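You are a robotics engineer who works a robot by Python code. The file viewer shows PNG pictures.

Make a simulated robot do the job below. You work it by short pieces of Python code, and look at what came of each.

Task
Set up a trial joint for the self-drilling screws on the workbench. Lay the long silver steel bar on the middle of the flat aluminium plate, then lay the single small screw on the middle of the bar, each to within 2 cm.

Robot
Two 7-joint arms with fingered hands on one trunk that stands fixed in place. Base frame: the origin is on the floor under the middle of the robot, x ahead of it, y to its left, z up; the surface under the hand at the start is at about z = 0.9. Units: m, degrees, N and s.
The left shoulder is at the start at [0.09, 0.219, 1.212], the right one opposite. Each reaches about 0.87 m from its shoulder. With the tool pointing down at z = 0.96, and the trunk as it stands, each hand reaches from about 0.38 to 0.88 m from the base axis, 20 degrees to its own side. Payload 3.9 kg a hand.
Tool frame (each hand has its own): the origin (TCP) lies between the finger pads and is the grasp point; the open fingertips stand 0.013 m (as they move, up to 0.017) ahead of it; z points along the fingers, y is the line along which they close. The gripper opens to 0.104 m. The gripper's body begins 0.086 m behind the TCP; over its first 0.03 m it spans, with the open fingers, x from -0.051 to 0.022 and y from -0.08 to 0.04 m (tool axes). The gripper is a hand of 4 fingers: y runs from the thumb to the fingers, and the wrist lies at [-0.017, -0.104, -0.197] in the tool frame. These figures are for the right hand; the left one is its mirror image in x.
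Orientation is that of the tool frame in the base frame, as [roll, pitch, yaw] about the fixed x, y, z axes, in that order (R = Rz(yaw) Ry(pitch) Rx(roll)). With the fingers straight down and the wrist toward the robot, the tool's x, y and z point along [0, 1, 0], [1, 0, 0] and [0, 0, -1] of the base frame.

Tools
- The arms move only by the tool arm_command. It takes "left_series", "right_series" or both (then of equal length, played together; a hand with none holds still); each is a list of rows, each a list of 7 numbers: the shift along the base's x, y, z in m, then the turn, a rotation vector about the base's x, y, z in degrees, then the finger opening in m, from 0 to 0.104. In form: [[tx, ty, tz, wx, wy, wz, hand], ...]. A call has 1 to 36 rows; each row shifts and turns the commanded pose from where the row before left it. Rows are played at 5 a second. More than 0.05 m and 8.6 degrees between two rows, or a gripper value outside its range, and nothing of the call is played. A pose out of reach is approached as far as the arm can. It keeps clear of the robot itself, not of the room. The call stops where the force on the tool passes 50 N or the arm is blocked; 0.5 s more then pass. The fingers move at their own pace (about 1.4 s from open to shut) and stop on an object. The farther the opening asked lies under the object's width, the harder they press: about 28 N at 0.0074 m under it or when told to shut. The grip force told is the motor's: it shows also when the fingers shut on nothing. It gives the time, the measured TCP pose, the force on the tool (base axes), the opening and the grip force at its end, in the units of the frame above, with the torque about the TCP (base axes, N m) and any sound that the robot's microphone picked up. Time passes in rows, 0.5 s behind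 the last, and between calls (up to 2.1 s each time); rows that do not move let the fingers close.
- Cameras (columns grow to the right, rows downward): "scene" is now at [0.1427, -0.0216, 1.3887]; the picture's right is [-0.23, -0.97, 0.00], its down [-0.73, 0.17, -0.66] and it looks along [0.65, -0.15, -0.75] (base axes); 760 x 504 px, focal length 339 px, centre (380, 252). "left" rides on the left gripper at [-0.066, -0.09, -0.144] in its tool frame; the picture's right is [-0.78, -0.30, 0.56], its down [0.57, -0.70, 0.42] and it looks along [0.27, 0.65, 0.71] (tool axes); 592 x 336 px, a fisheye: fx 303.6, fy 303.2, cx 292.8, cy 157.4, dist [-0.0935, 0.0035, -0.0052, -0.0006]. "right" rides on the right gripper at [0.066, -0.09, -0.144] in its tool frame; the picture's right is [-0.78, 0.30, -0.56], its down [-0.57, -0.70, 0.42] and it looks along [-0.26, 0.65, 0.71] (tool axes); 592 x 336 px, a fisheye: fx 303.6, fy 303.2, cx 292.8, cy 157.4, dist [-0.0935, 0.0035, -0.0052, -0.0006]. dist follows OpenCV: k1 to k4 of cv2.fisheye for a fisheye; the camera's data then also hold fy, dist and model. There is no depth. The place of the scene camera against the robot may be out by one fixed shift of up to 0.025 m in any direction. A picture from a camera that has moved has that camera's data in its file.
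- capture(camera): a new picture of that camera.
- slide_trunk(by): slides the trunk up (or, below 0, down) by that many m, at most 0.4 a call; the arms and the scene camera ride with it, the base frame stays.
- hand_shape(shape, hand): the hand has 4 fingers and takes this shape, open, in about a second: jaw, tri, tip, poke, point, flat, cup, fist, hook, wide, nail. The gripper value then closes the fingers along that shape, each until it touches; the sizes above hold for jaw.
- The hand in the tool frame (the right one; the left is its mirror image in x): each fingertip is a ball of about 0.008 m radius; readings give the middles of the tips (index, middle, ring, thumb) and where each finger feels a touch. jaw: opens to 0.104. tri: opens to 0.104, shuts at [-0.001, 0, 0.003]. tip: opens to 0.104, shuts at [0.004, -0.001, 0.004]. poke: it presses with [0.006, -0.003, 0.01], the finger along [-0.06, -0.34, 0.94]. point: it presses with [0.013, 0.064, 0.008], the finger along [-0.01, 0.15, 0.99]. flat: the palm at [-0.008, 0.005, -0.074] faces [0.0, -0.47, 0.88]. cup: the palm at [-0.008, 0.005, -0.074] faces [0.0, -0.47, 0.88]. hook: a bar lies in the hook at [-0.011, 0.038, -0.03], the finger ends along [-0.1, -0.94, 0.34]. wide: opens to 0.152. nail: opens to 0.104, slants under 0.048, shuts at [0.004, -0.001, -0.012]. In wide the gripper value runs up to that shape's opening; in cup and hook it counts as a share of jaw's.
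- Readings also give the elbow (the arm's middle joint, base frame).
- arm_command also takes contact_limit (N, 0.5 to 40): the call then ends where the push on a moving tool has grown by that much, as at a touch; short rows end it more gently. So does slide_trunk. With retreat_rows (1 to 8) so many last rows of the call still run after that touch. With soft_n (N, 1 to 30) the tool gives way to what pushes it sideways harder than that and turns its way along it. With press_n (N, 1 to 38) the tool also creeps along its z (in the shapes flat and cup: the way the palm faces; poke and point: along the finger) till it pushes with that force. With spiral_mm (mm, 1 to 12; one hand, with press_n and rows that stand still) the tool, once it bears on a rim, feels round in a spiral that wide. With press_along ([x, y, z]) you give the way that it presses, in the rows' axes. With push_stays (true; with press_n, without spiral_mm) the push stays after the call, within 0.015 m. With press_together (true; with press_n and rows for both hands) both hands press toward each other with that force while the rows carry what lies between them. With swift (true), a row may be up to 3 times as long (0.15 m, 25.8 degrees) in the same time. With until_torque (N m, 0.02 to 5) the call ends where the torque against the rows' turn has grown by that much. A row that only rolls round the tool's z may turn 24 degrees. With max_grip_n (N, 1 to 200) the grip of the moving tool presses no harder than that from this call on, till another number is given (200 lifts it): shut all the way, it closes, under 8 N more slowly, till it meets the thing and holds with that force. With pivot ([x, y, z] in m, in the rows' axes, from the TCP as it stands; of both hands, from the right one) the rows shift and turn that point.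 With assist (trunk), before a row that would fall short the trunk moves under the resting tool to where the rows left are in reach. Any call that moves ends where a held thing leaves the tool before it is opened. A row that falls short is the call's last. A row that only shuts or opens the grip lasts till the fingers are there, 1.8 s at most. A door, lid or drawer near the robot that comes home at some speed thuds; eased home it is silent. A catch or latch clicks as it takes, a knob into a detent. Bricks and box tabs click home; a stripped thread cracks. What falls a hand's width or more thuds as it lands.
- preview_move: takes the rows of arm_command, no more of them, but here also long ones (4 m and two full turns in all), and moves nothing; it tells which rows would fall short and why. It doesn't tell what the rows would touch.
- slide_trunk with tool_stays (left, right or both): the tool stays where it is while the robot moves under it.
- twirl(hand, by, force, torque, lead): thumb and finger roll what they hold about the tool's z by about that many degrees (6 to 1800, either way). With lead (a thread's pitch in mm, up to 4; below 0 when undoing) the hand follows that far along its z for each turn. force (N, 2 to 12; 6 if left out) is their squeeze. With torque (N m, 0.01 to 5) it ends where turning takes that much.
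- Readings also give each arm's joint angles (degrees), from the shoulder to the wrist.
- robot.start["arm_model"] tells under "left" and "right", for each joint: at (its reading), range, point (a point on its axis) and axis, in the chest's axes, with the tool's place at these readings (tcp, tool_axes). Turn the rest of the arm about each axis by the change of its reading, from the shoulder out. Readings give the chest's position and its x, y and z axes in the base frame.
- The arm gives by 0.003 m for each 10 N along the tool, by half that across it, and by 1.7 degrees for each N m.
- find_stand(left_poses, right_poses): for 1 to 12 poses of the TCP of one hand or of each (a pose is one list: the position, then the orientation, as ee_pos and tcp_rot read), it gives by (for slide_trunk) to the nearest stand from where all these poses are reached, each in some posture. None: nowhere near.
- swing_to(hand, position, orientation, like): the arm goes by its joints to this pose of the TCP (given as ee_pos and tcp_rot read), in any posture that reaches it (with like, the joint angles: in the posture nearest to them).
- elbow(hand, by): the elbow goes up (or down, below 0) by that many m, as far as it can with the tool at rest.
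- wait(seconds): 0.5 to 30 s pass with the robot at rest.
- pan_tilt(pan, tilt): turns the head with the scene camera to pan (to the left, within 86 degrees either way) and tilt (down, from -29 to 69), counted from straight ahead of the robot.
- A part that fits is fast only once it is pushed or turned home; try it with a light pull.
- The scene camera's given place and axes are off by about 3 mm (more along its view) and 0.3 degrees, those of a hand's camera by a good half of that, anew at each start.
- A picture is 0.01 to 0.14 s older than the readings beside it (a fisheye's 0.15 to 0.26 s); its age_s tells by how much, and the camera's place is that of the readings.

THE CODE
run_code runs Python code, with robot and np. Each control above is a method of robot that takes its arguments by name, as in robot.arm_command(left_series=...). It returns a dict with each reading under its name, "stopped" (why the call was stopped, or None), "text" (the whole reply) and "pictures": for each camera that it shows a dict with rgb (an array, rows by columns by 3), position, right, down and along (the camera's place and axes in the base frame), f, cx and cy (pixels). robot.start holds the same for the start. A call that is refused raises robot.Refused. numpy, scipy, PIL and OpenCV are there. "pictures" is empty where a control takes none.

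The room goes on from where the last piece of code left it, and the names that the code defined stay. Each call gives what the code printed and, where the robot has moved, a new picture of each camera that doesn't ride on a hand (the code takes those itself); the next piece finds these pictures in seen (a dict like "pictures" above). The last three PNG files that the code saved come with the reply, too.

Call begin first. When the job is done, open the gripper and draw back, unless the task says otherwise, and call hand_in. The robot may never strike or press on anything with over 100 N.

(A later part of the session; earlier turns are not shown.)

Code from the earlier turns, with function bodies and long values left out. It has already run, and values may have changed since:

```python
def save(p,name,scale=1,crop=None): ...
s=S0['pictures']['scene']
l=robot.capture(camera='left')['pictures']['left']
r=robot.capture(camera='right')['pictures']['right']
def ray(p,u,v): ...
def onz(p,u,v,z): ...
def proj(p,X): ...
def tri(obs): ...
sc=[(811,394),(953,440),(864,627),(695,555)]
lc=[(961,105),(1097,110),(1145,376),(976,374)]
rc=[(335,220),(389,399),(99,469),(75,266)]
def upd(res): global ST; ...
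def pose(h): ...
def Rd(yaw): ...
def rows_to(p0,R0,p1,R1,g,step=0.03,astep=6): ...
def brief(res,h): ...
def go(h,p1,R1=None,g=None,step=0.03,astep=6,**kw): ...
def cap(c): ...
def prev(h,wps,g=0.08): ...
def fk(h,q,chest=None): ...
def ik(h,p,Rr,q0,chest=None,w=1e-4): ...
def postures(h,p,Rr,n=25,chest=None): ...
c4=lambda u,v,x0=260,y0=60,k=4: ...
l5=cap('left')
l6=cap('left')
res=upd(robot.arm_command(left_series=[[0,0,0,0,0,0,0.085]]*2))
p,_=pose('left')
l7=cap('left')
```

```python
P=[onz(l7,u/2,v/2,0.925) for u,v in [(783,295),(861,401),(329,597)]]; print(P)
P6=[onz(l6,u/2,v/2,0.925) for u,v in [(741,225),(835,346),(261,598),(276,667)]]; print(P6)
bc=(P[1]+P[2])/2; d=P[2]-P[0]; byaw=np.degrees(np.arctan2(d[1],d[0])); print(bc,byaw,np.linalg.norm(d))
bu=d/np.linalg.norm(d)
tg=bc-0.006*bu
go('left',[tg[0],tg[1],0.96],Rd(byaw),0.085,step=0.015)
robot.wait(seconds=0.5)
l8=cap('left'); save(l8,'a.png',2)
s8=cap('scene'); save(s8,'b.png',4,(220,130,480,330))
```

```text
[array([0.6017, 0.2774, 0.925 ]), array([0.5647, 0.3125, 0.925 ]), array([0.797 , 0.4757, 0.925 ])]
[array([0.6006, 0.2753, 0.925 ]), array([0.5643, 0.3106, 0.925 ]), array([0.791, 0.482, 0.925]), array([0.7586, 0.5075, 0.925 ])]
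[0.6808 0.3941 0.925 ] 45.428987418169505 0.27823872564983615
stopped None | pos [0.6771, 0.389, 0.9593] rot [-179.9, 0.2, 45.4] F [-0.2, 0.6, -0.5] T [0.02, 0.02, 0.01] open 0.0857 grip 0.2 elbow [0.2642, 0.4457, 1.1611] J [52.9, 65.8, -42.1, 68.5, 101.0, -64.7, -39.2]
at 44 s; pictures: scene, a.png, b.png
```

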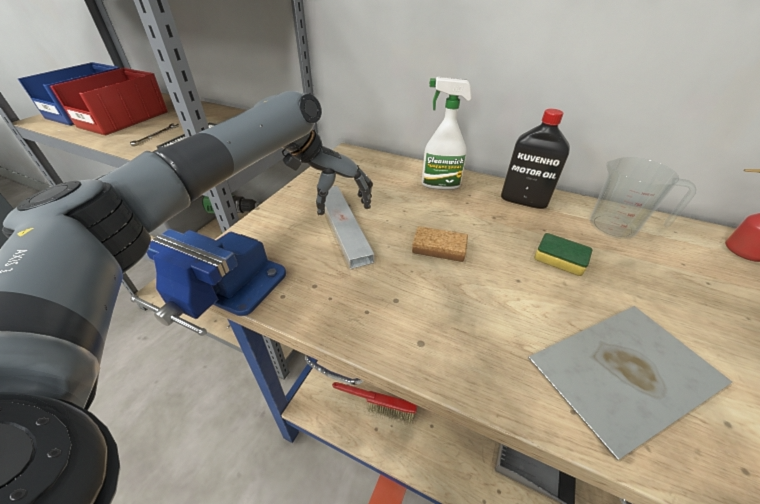

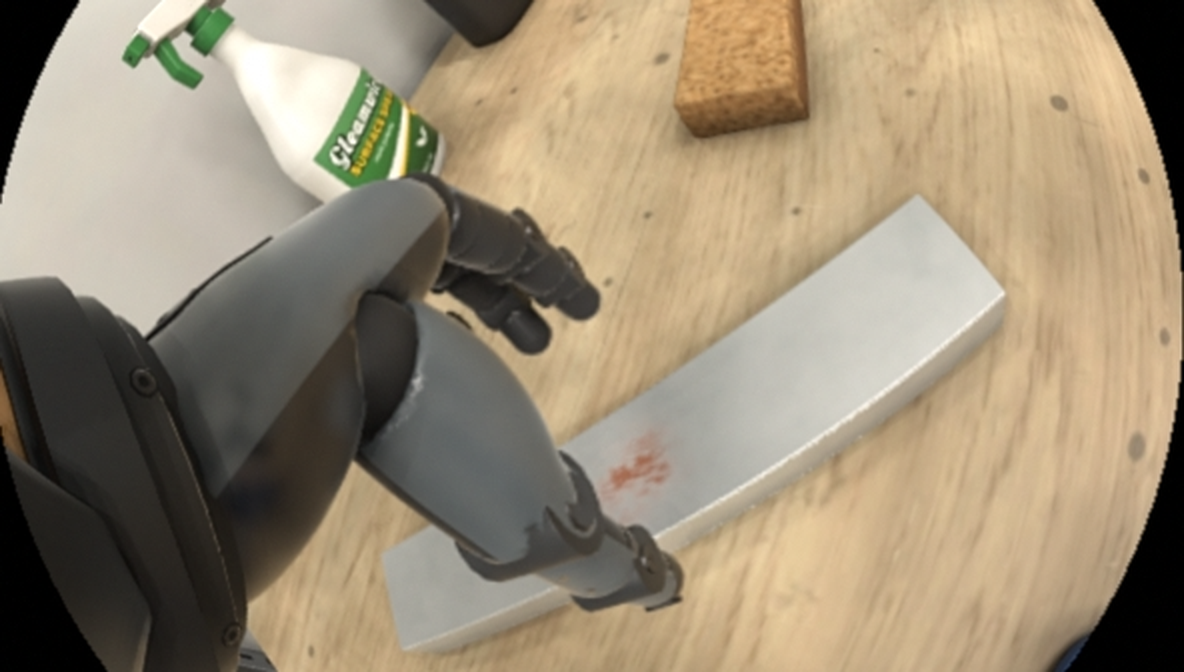

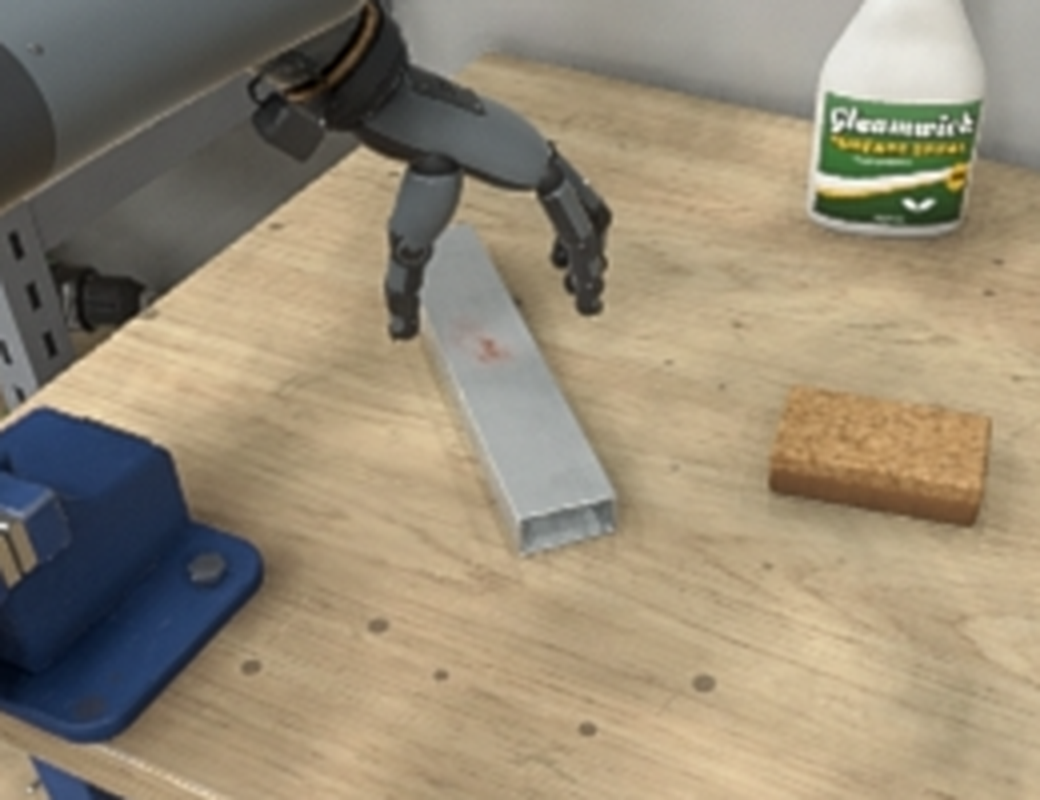

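```python
P=np.array([onz(l8,u/2,v/2,0.925) for u,v in [(919,195),(1005,292),(383,553),(403,650)]]); print(P,P.mean(0))
bc=P.mean(0); d=(P[2]+P[3]-P[0]-P[1])/2; byaw=np.degrees(np.arctan2(d[1],d[0])); bu=d/np.linalg.norm(d); print(byaw,np.linalg.norm(d))
tg=bc-0.004*bu
res=go('left',[tg[0],tg[1],0.9185],Rd(byaw),0.085,step=0.005,contact_limit=4)
res=upd(robot.arm_command(left_series=[[0,0,0,0,0,0,0.06],[0,0,0,0,0,0,0.0],[0,0,0,0,0,0,0.0]],max_grip_n=28)); brief(res,'left'); print(res['left_fingertips'])
pg,Rg=pose('left')
l9=cap('left')
if 0.04<res['left_opening']<0.06:
    res=upd(robot.arm_command(left_series=[[0,0,0.004,0,0,0,0.0]]*3+[[0,0,0.008,0,0,0,0.0]]*3+[[0,0,0,0,0,0,0.0]]*3)); brief(res,'left')
l10=cap('left'); save(l9,'a.png',2); save(l10,'b.png',2)
```

```text
[[0.6006 0.2765 0.925 ]
 [0.5648 0.3119 0.925 ]
 [0.7963 0.4725 0.925 ]
 [0.7597 0.509  0.925 ]] [0.6803 0.3925 0.925 ]
45.182844792688655 0.2771016107304817
stopped None | pos [0.679, 0.39, 0.92] rot [-179.9, 0.1, 45.5] F [-0.1, 0.3, 0.5] T [0.0, 0.01, 0.03] open 0.0857 grip 0.0 elbow [0.2688, 0.4411, 1.1479] J [51.3, 63.8, -44.3, 66.0, 101.5, -61.0, -42.1]
stopped None | pos [0.6787, 0.3893, 0.9202] rot [-179.9, 0.3, 45.4] F [0.6, -0.9, -0.5] T [-0.03, 0.07, -0.04] open 0.0407 grip 27.4 elbow [0.2689, 0.4433, 1.144] J [51.4, 63.8, -44.3, 65.9, 101.5, -61.1, -42.2]
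    left_touch: [[-0.0097, 0.0225, 0.0036], [0.0107, 0.022, 0.0039], [0.032, 0.0218, 0.0003], [0.0002, -0.0299, 0.0032]]
[[-0.0086, 0.0273, 0.0038], [0.0112, 0.0263, 0.0039], [0.0322, 0.0263, 0.0], [0.0005, -0.0351, 0.0031]]
stopped None | pos [0.6775, 0.3903, 0.9569] rot [-180.0, 0.2, 45.5] F [0.6, -0.1, -5.5] T [-0.05, -0.04, 0.0] open 0.0394 grip 28.2 elbow [0.263, 0.4482, 1.16] J [52.9, 66.2, -42.9, 68.6, 101.6, -63.9, -39.4]
    left_touch: [[-0.0088, 0.0223, 0.0032], [0.0103, 0.0211, 0.0041], [0.0323, 0.0214, -0.0001], [-0.0001, -0.0297, 0.003]]
at 51 s; pictures: scene, a.png, b.png
```

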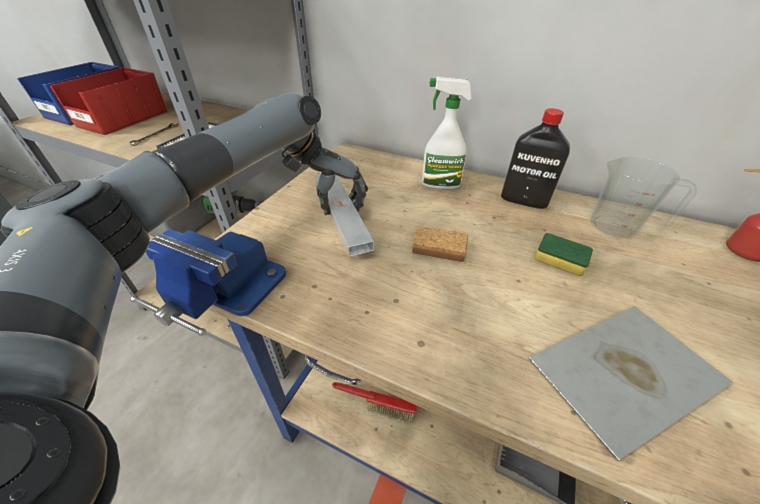

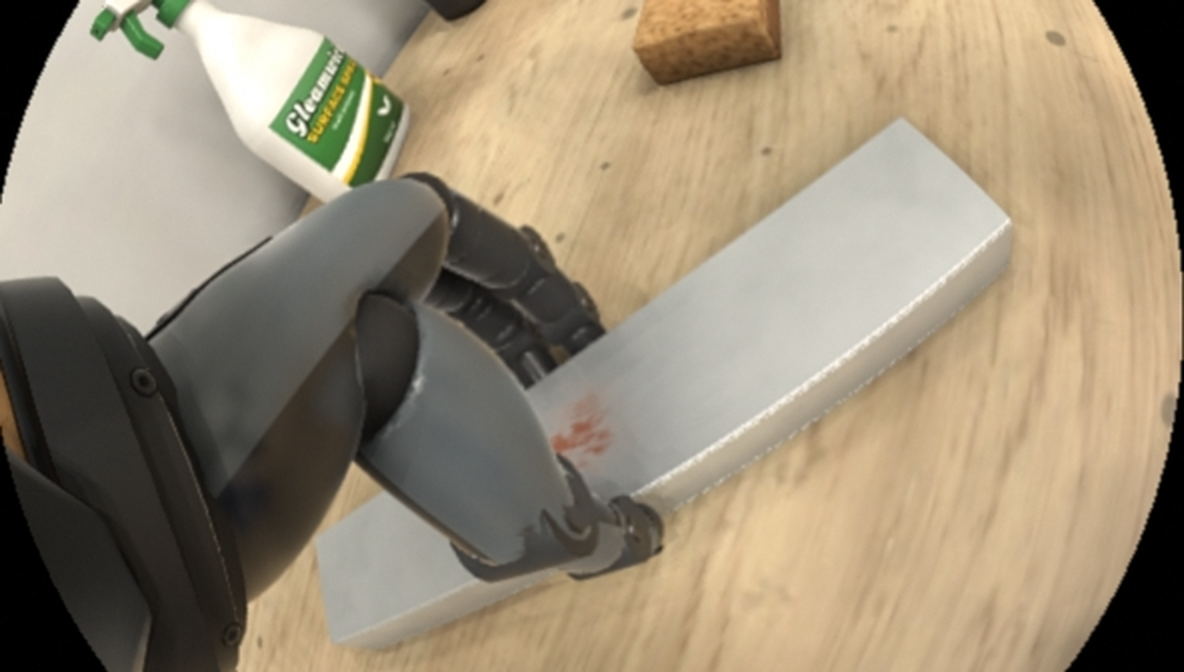

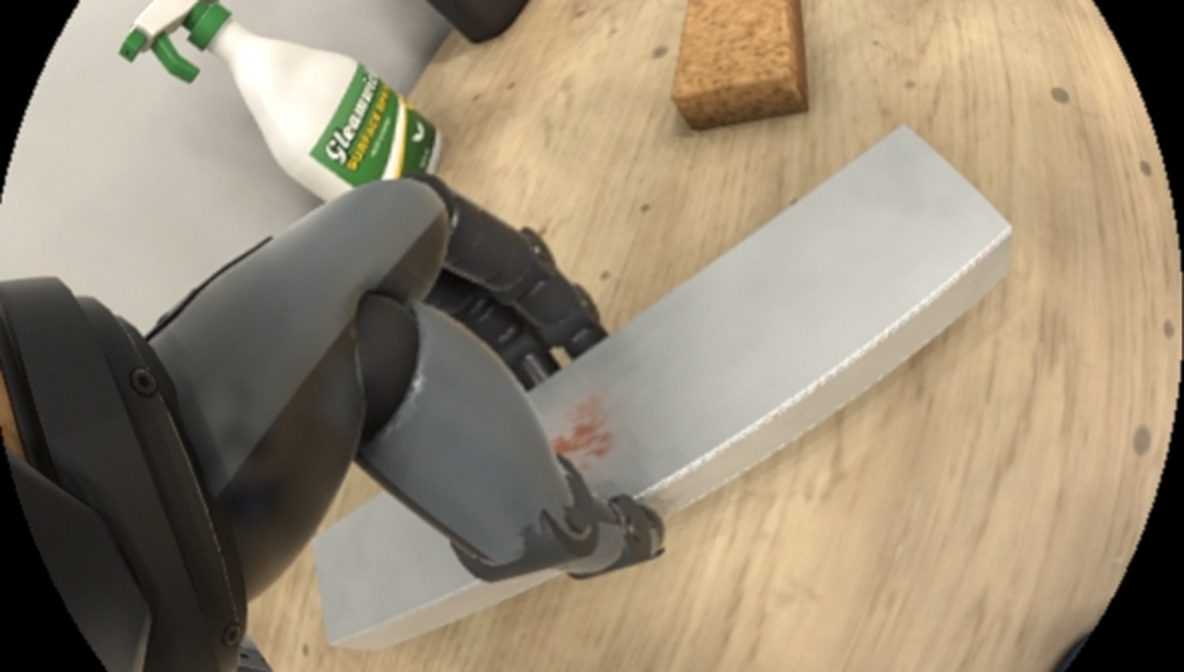

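```python
P=np.array([onz(l9,u/2,v/2,0.925) for u,v in [(901,117),(1010,220),(316,544),(333,640)]]); 
boff=Rg.inv().apply(P.mean(0)-pg); d=(P[2]+P[3]-P[0]-P[1])/2; print(P,boff,np.degrees(np.arctan2(d[1],d[0])))
go('right',[0.46,-0.55,1.15],Rd(80),0.104)
go('left',[0.675,0.385,1.02],Rd(45),0.0,step=0.012)
prev('left',[([0.58,0.08,1.02],Rd(10)),([0.551,-0.18,1.0],Rd(-40)),([0.551,-0.18,0.92],Rd(-40))],0.0)
go('left',[0.58,0.08,1.02],Rd(10),0.0,step=0.018,astep=3)
robot.pan_tilt(pan=-10,tilt=50)
l11=cap('left'); save(l11,'a.png',2)
```

```text
[[0.6018 0.2752 0.925 ]
 [0.5651 0.3115 0.925 ]
 [0.7971 0.4785 0.925 ]
 [0.7619 0.5106 0.925 ]] [ 0.0052 -0.0013 -0.0048] 45.74261625801242
stopped None | pos [0.4585, -0.5506, 1.1503] rot [179.8, 0.1, 79.8] F [-0.2, -0.1, 0.6] T [-0.02, 0.01, 0.0] open 0.1034 grip 0.0 elbow [0.0795, -0.5029, 1.1275] J [-3.8, 71.7, 39.7, 110.5, 70.9, -93.4, 15.2]
    left_touch: [[-0.0096, 0.0224, 0.0044], [0.0111, 0.0213, 0.0039], [0.0325, 0.0213, 0.0008], [0.0002, -0.0306, 0.003]]
stopped None | pos [0.6771, 0.3855, 1.0207] rot [179.9, -0.3, 45.1] F [0.0, -0.1, -6.7] T [-0.02, -0.02, -0.01] open 0.0385 grip 28.1 elbow [0.2624, 0.4507, 1.1881] J [56.2, 68.9, -40.7, 71.6, 101.6, -68.8, -35.9]
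    left_touch: [[-0.0092, 0.0222, 0.0047], [0.0111, 0.0214, 0.005], [0.0318, 0.0207, -0.0008], [0.0011, -0.0295, 0.0036]]
8 every row is in reach
left fingertips at the last pose, as now bent (base frame): [[0.525, -0.196, 0.915], [0.54, -0.208, 0.915], [0.556, -0.222, 0.919], [0.572, -0.154, 0.916]]
stopped None | pos [0.5779, 0.0792, 1.0209] rot [180.0, 0.4, 9.9] F [0.2, 1.0, -7.0] T [-0.06, 0.04, 0.0] open 0.0384 grip 28.7 elbow [0.309, 0.4041, 1.1609] J [61.4, 56.0, -47.0, 101.9, 99.1, -69.9, -27.0]
    left_touch: [[-0.0088, 0.0219, 0.0042], [0.0113, 0.0223, 0.0045], [0.0322, 0.0222, 0.0013], [0.0, -0.0296, 0.003]]
at 60 s; pictures: scene, a.png
```

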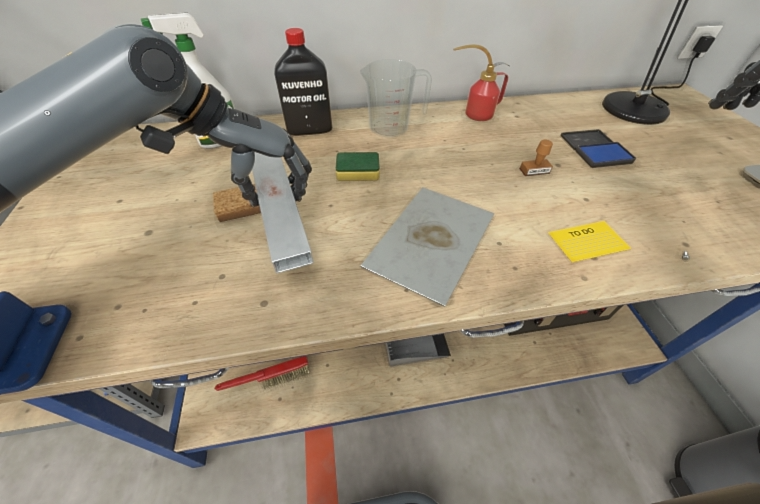

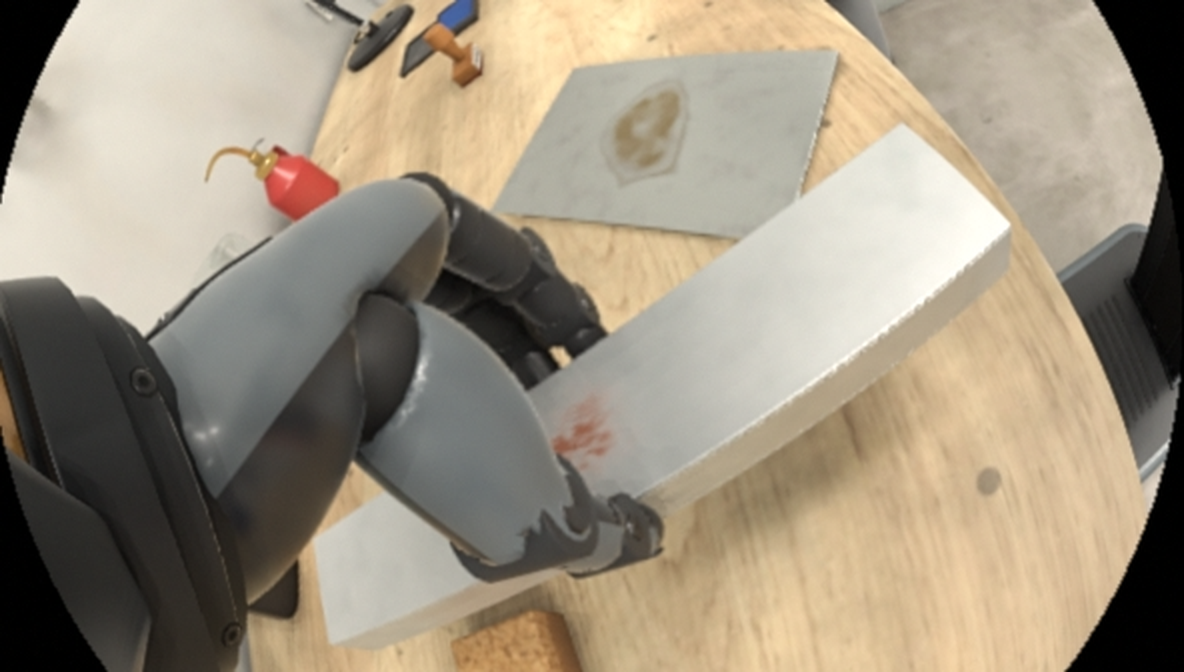

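```python
print([onz(l11,u/2,v/2,0.902) for u,v in [(493,211),(573,69),(839,51)]])
PL=np.array([onz(l,u/2,v/2,0.902) for u,v in lc]); PR=np.array([onz(r,u/2,v/2,0.902) for u,v in rc]); print(PL.mean(0),PR.mean(0))
print(np.array([onz(seen['scene'],u,v,0.902) for u,v in [(423,187),(495,213),(446,305),(361,265)]]).mean(0), np.array([onz(s,u/2,v/2,0.902) for u,v in sc]).mean(0))
pc=(PL.mean(0)+PR.mean(0))/2
Rp=Rd(-40.5)
tp=pc-Rp.apply([0.005,-0.002,0]); print(tp)
go('left',[tp[0],tp[1],1.0],Rp,0.0,step=0.018,astep=3)
go('left',[tp[0],tp[1],0.945],Rp,0.0,step=0.01)
robot.wait(seconds=0.5)
l12=cap('left'); save(l12,'a.png',2)
s12=cap('scene'); save(s12,'b.png',4,(300,130,560,330))
```

```text
[array([ 0.6981, -0.2051,  0.902 ]), array([ 0.5982, -0.3278,  0.902 ]), array([ 0.4055, -0.1639,  0.902 ])]
[ 0.5519 -0.1805  0.902 ] [ 0.5519 -0.1803  0.902 ]
[ 0.5609 -0.1937  0.902 ] [ 0.5596 -0.192   0.902 ]
[ 0.5468 -0.1786  0.902 ]
stopped None | pos [0.5474, -0.1807, 1.0] rot [179.9, -0.4, -40.4] F [-0.3, 0.5, -6.1] T [-0.04, 0.05, 0.0] open 0.0385 grip 27.9 elbow [0.3671, 0.1274, 1.1855] J [85.8, 2.5, -52.1, 45.3, 104.0, -88.8, -73.1]
    left_touch: [[-0.0094, 0.0218, 0.0033], [0.0103, 0.022, 0.0034], [0.0318, 0.0212, 0.0013], [-0.0003, -0.0297, 0.0034]]
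stopped None | pos [0.547, -0.1777, 0.9452] rot [-179.8, 0.2, -40.5] F [0.1, 0.7, -5.9] T [-0.04, 0.02, 0.0] open 0.0385 grip 28.1 elbow [0.3603, 0.1204, 1.1633] J [81.8, -0.4, -53.7, 41.8, 101.1, -86.4, -77.0]
    left_touch: [[-0.0091, 0.0225, 0.0036], [0.0109, 0.0217, 0.0034], [0.0322, 0.0209, 0.0019], [0.0005, -0.0303, 0.0026]]
at 66 s; pictures: scene, a.png, b.png
```

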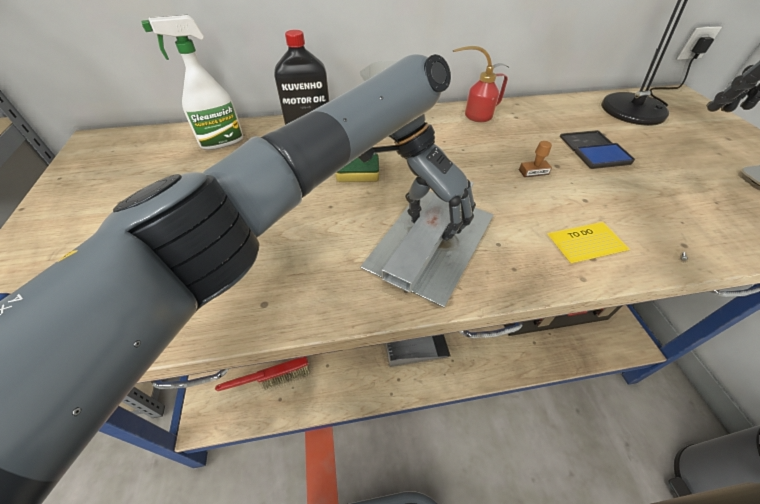

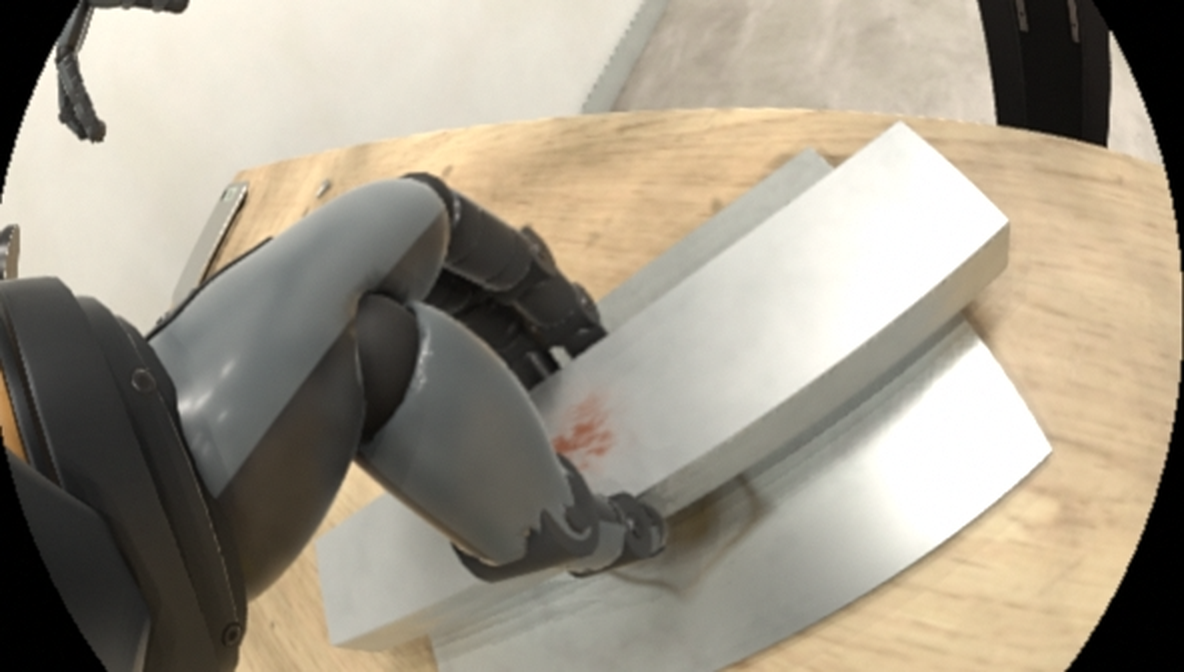

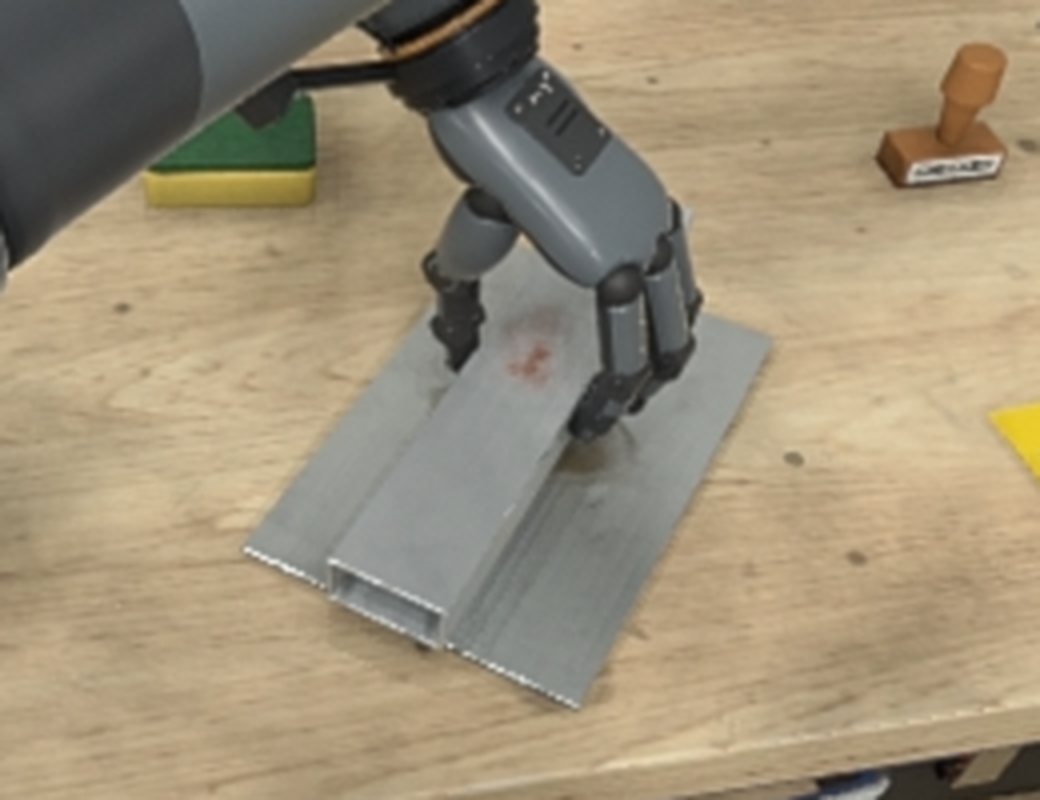

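```python
print([onz(l12,u/2,v/2,0.902) for u,v in [(810,148),(1053,450)]])
print([onz(l12,u/2,v/2,0.95) for u,v in [(901,121),(1008,220),(316,544),(333,642)]])
res=go('left',[tp[0],tp[1]-0.001,0.93],Rp,0.0,step=0.004,contact_limit=4)
res=upd(robot.arm_command(left_series=[[0,0,-0.0012,0,0,0,0.0]]*14,contact_limit=6)); brief(res,'left')
res=upd(robot.wait(seconds=0.6)); brief(res,'left')
```

```text
[array([ 0.4059, -0.1619,  0.902 ]), array([ 0.5085, -0.04  ,  0.902 ])]
[array([ 0.4304, -0.1081,  0.95  ]), array([ 0.4622, -0.07  ,  0.95  ]), array([ 0.6442, -0.2878,  0.95  ]), array([ 0.6745, -0.2502,  0.95  ])]
stopped None | pos [0.5464, -0.1802, 0.929] rot [-179.9, 0.2, -40.5] F [-0.8, -0.1, -6.1] T [0.0, 0.05, -0.01] open 0.0385 grip 27.9 elbow [0.3537, 0.1133, 1.1595] J [81.2, -2.2, -53.9, 39.0, 100.3, -85.5, -79.0]
    left_touch: [[-0.0086, 0.022, 0.0042], [0.0112, 0.0223, 0.0044], [0.0322, 0.0212, 0.0012], [0.0004, -0.0299, 0.0025]]
stopped stopped in row 9 (left hand): the force on the tool changed by as much as was asked; the commanded pose now lies on the row's line, as far along as the tool got | pos [0.5462, -0.1804, 0.9245] rot [179.6, 0.0, -40.6] F [0.2, -0.8, -3.6] T [0.02, -0.01, -0.09] open 0.0384 grip 28.1 elbow [0.3583, 0.1101, 1.1664] J [82.8, -2.0, -58.9, 36.9, 106.1, -83.3, -81.1]
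    left_touch: [[-0.0094, 0.0224, 0.0041], [0.0107, 0.0214, 0.0039], [0.0323, 0.021, 0.0007], [-0.0004, -0.0315, 0.003]]
stopped None | pos [0.5456, -0.18, 0.9245] rot [179.6, 0.0, -40.5] F [-0.3, -0.3, -4.0] T [-0.03, 0.0, -0.05] open 0.0384 grip 28.0 elbow [0.3545, 0.11, 1.1659] J [82.6, -1.7, -59.0, 37.7, 106.0, -83.2, -80.7]
    left_touch: [[-0.009, 0.0226, 0.0038], [0.0113, 0.0211, 0.0035], [0.0325, 0.0208, 0.0014], [0.0001, -0.0311, 0.0032]]
at 71 s; pictures: scene
```

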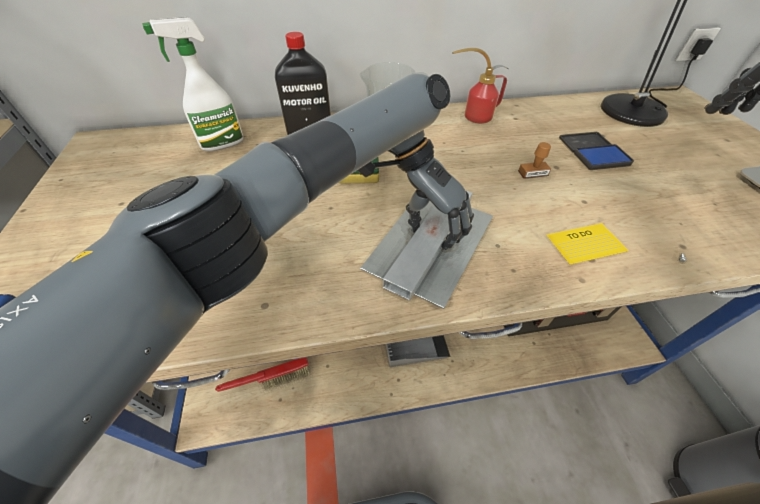

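```python
res=upd(robot.arm_command(left_series=[[0,0,-0.0005,0,0,0,0.0]]*3+[[0,0,0,0,0,0,0.0]]*3)); brief(res,'left')
if res['left_contact_force'][2]<-1.5:
    res=upd(robot.arm_command(left_series=[[0,0,-0.0005,0,0,0,0.0]]*2+[[0,0,0,0,0,0,0.0]]*3)); brief(res,'left')
if res['left_contact_force'][2]>-2:
    res=upd(robot.arm_command(left_series=[[0,0,0,0,0,0,0.06],[0,0,0,0,0,0,0.085],[0,0,0,0,0,0,0.085]])); brief(res,'left')
    p,_=pose('left')
    go('left',[p[0],p[1],0.97],Rp,0.085,step=0.01)
    go('left',[p[0],p[1]+0.02,1.06],Rp,0.085,step=0.02)
    robot.wait(seconds=0.5)
l13=cap('left'); save(l13,'a.png',2)
```

```text
stopped None | pos [0.5472, -0.1799, 0.9238] rot [179.6, 0.0, -40.5] F [1.0, -0.2, -0.3] T [0.02, -0.05, -0.02] open 0.0385 grip 27.8 elbow [0.3513, 0.108, 1.1711] J [82.8, -2.7, -59.5, 35.6, 106.3, -82.9, -82.0]
    left_touch: [[-0.0088, 0.0216, 0.0039], [0.0112, 0.0216, 0.0043], [0.0319, 0.0214, 0.0007], [-0.0003, -0.0313, 0.0023]]
stopped None | pos [0.5474, -0.1787, 0.9235] rot [179.7, -0.1, -40.3] F [-0.4, 0.7, -0.3] T [0.01, -0.01, 0.0] open 0.0842 grip 0.0 elbow [0.3513, 0.1046, 1.172] J [83.0, -3.1, -59.2, 34.5, 106.3, -83.1, -82.4]
stopped None | pos [0.5462, -0.1796, 0.9693] rot [-180.0, 0.2, -40.8] F [0.0, 0.1, 1.2] T [0.01, 0.01, 0.0] open 0.0842 grip 0.0 elbow [0.3615, 0.122, 1.1856] J [85.4, 1.0, -56.9, 41.7, 106.8, -86.1, -76.7]
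stopped None | pos [0.548, -0.1586, 1.0578] rot [-180.0, 0.0, -40.7] F [-0.5, -1.0, 0.2] T [0.01, -0.01, 0.02] open 0.0842 grip 0.1 elbow [0.3727, 0.1543, 1.2184] J [89.4, 8.8, -53.0, 50.8, 110.0, -91.7, -69.6]
at 79 s; pictures: scene, a.png
```

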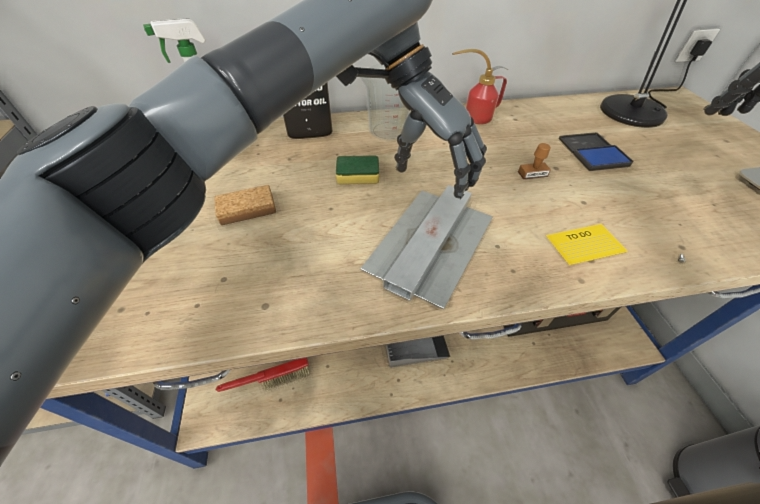

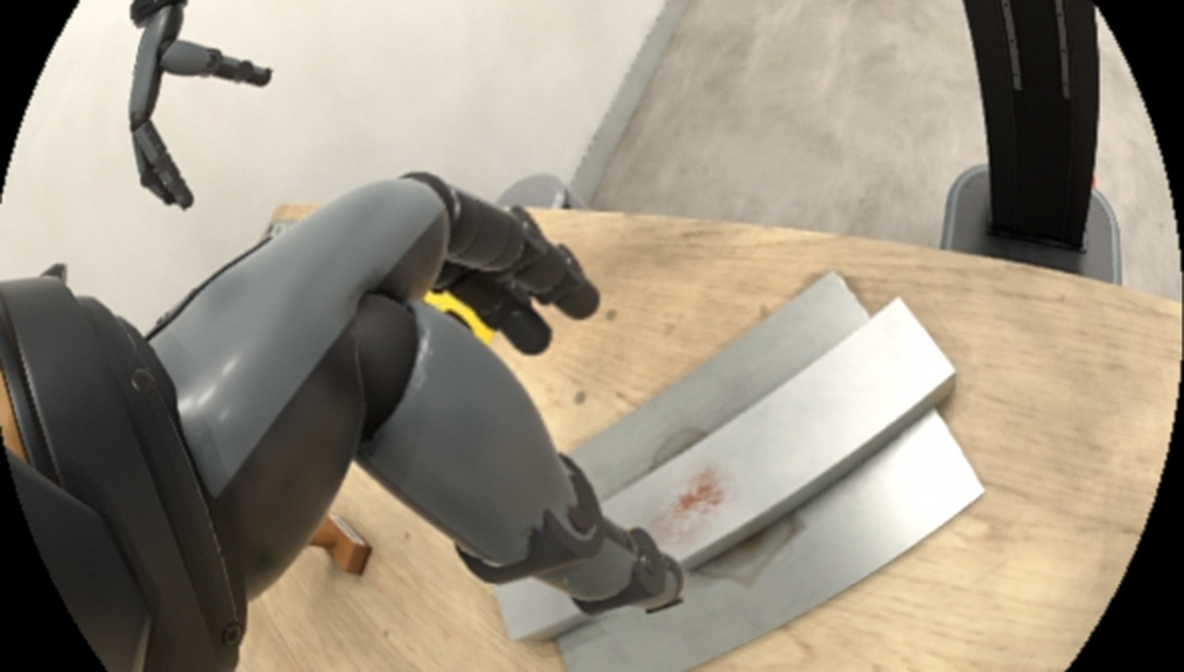

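```python
go('left',[0.50,0.10,1.12],Rd(40),0.085,step=0.03,astep=6)
go('right',[0.42,-0.64,1.03],Rd(90),0.104,step=0.02)
robot.wait(seconds=0.5)
l14=cap('left'); save(l14,'a.png',2)
r1=cap('right'); save(r1,'b.png',2)
print(proj(r1,[0.43,-0.627,0.905])*2)
```

```text
stopped None | pos [0.5006, 0.1002, 1.12] rot [180.0, 0.0, 40.2] F [-0.4, -0.5, -0.1] T [0.0, -0.01, -0.04] open 0.0842 grip 0.1 elbow [0.2394, 0.4661, 1.2448] J [65.9, 79.2, -45.0, 131.0, 91.7, -64.0, 20.3]
stopped None | pos [0.4199, -0.6401, 1.0291] rot [-179.9, -0.1, 90.1] F [-0.3, -0.3, 0.8] T [-0.03, -0.05, -0.02] open 0.1034 grip 0.2 elbow [0.0472, -0.486, 1.0786] J [-11.6, 60.6, 42.8, 98.3, 72.0, -84.8, -14.6]
[420.7442 470.5648]
at 85 s; pictures: scene, a.png, b.png
```

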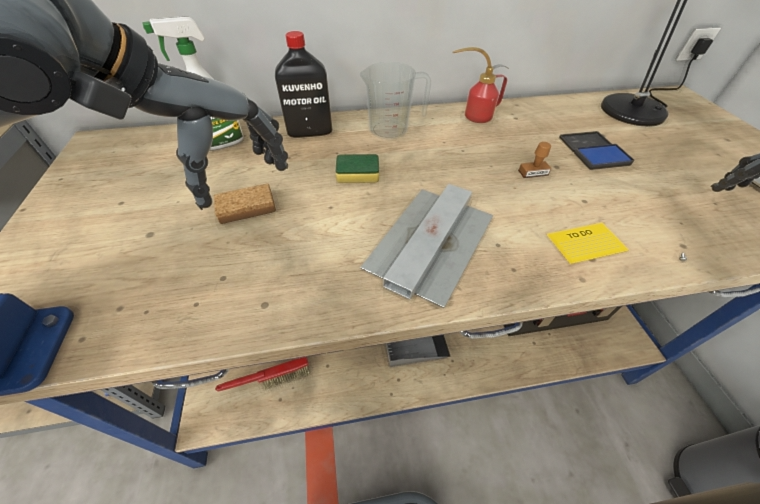

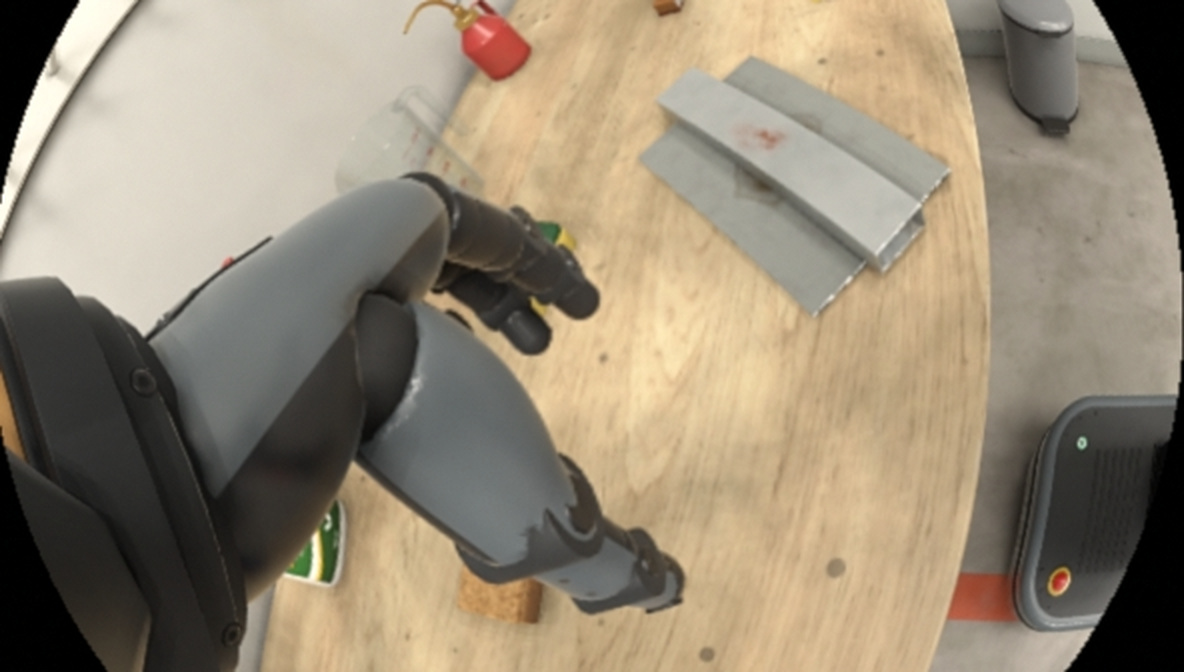

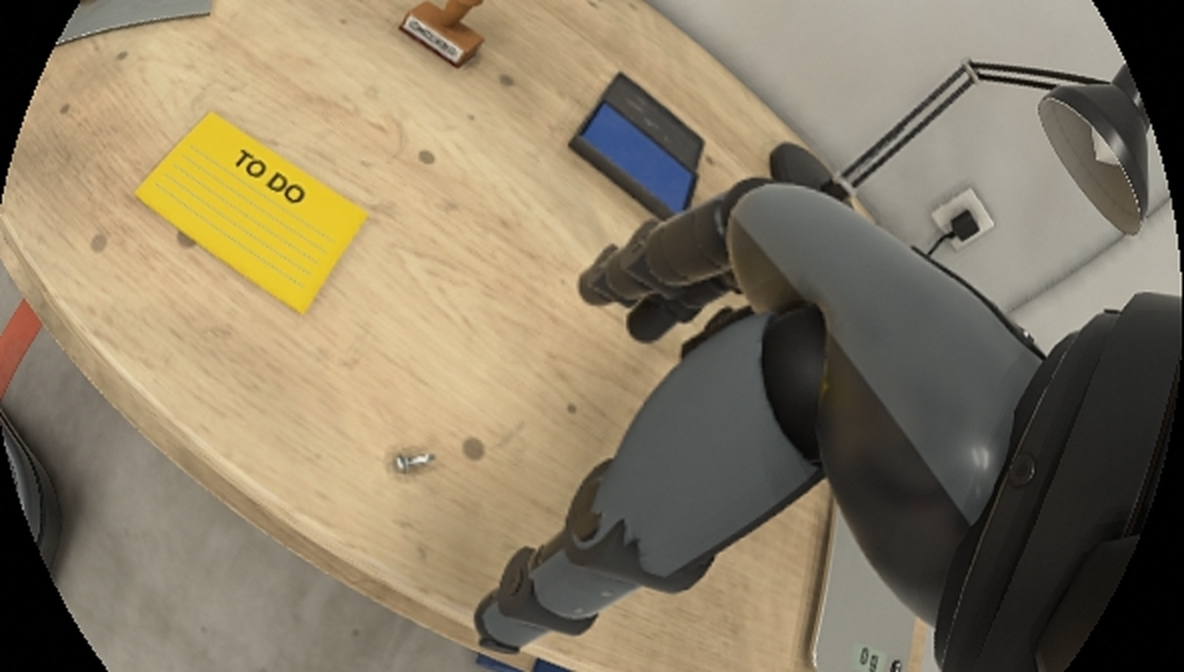

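```python
Pp=np.array([onz(l14,u/2,v/2,0.902) for u,v in [(639,157),(751,56),(950,172),(814,316)]]); print(Pp,Pp.mean(0))
Pb=np.array([onz(l14,u/2,v/2,0.927) for u,v in [(657,100),(695,68),(922,206),(874,258)]]); print(Pb,Pb.mean(0))
save(r1,'a.png',12,(175,205,255,255))
go('right',[0.425,-0.65,0.945],Rd(90),0.104,step=0.015)
robot.wait(seconds=0.5)
r2=cap('right'); c=proj(r2,[0.43,-0.625,0.905]); print(c); x0,y0=int(c[0])-40,int(c[1])-30; print(x0,y0); save(r2,'b.png',12,(x0,y0,x0+80,y0+60)); save(r2,'c.png',2)
```

```text
[[ 0.7015 -0.2032  0.902 ]
 [ 0.599  -0.3225  0.902 ]
 [ 0.4085 -0.1587  0.902 ]
 [ 0.5112 -0.0401  0.902 ]] [ 0.555  -0.1811  0.902 ]
[[ 0.6788 -0.2517  0.927 ]
 [ 0.6443 -0.2887  0.927 ]
 [ 0.4306 -0.1105  0.927 ]
 [ 0.4651 -0.0704  0.927 ]] [ 0.5547 -0.1803  0.927 ]
stopped None | pos [0.4251, -0.6504, 0.9457] rot [-179.9, -0.2, 90.1] F [0.0, 0.4, -0.2] T [0.01, 0.01, -0.05] open 0.1034 grip 0.0 elbow [0.0434, -0.4697, 1.0475] J [-12.0, 54.9, 36.5, 94.0, 68.1, -76.4, -20.3]
[233.5981 208.9029]
193 178
at 87 s; pictures: scene, a.png, b.png, c.png
```

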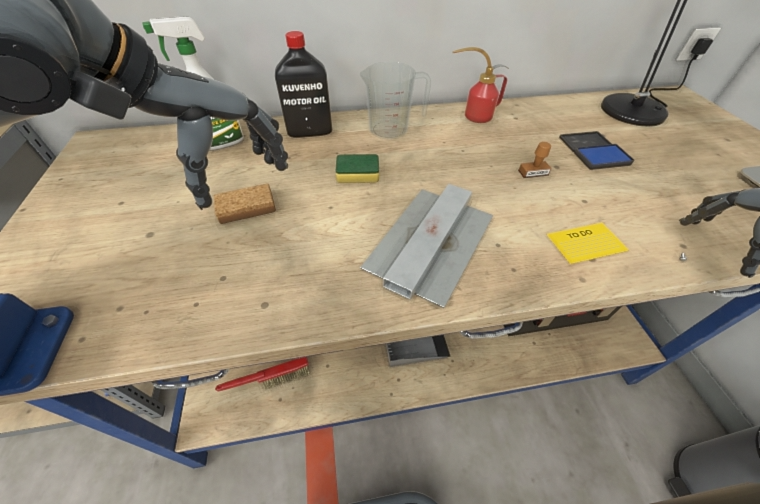

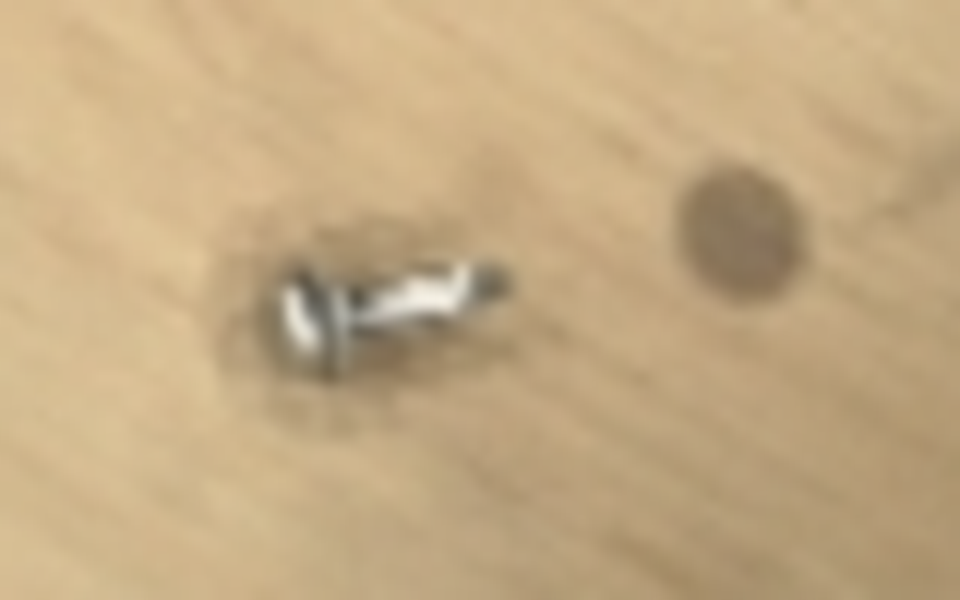

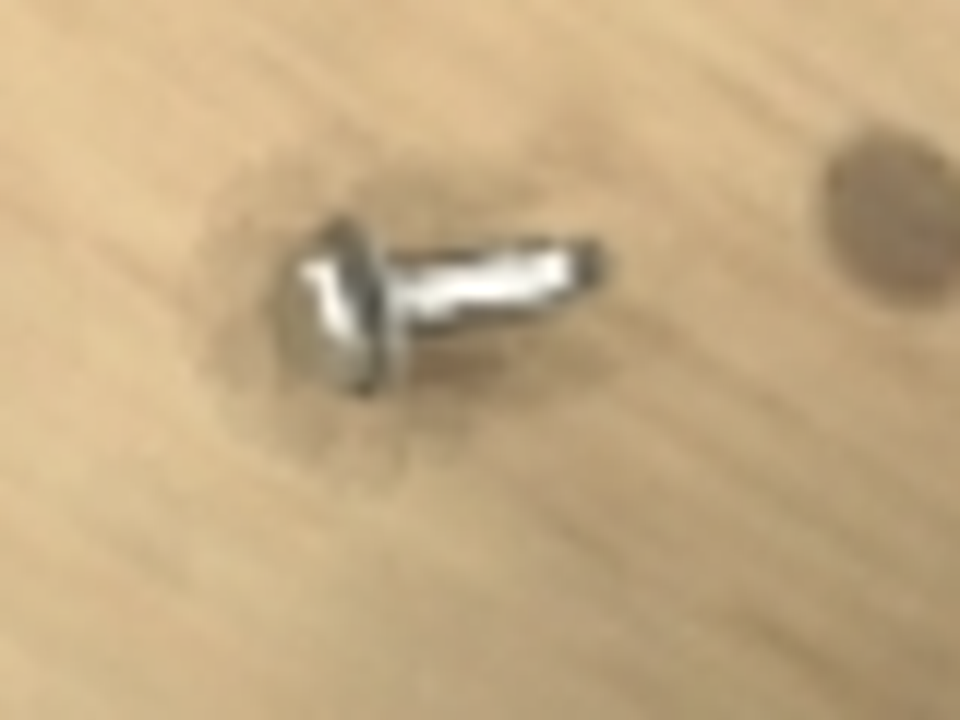

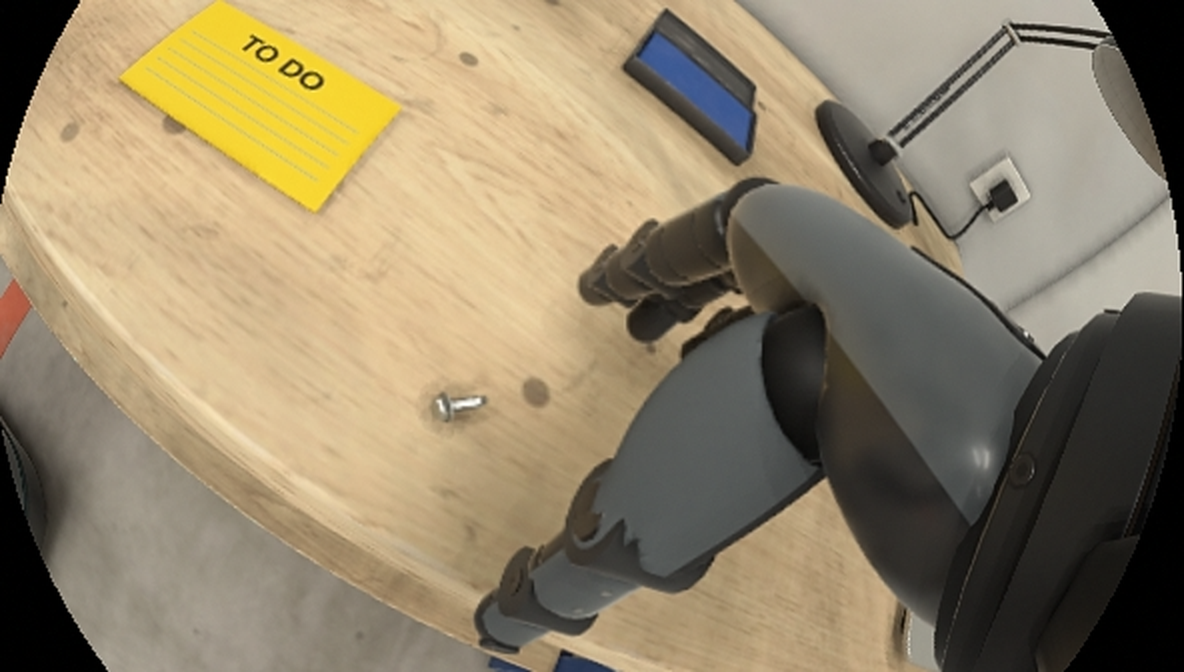

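```python
ca=lambda u,v:(175+u/12-0.5,205+v/12-0.5)
cb=lambda u,v:(193+u/12-0.5,178+v/12-0.5)
print('knot',tri([(r1,*ca(742,234)),(r2,*cb(897,217))]), onz(r1,*ca(742,234),0.9),onz(r2,*cb(897,217),0.9))
for nm,a,b,z in [('tip',(510,280),(605,262),0.902),('flange',(325,320),(360,305),0.905),('headtop',(280,325),(290,320),0.906),('f1',(305,262),(340,215),0.905),('f2',(335,380),(368,397),0.905),('s1',(420,272),(470,250),0.903),('s2',(425,330),(480,328),0.903)]:
    print(nm,onz(r1,*ca(*a),z),onz(r2,*cb(*b),z))
```

```text
knot (array([ 0.4588, -0.6462,  0.8988]), [0.0008, 0.0008]) [ 0.458  -0.6467  0.9   ] [ 0.4582 -0.645   0.9   ]
tip [ 0.4418 -0.6301  0.902 ] [ 0.4423 -0.6287  0.902 ]
flange [ 0.4287 -0.6176  0.905 ] [ 0.4291 -0.6161  0.905 ]
headtop [ 0.4258 -0.6144  0.906 ] [ 0.4253 -0.6128  0.906 ]
f1 [ 0.432 -0.614  0.905] [ 0.4333 -0.6126  0.905 ]
f2 [ 0.4247 -0.6205  0.905 ] [ 0.4244 -0.619   0.905 ]
s1 [ 0.4376 -0.623   0.903 ] [ 0.4373 -0.6208  0.903 ]
s2 [ 0.4335 -0.6255  0.903 ] [ 0.4333 -0.6234  0.903 ]
at 87 s; pictures: none, as the robot has not moved
```

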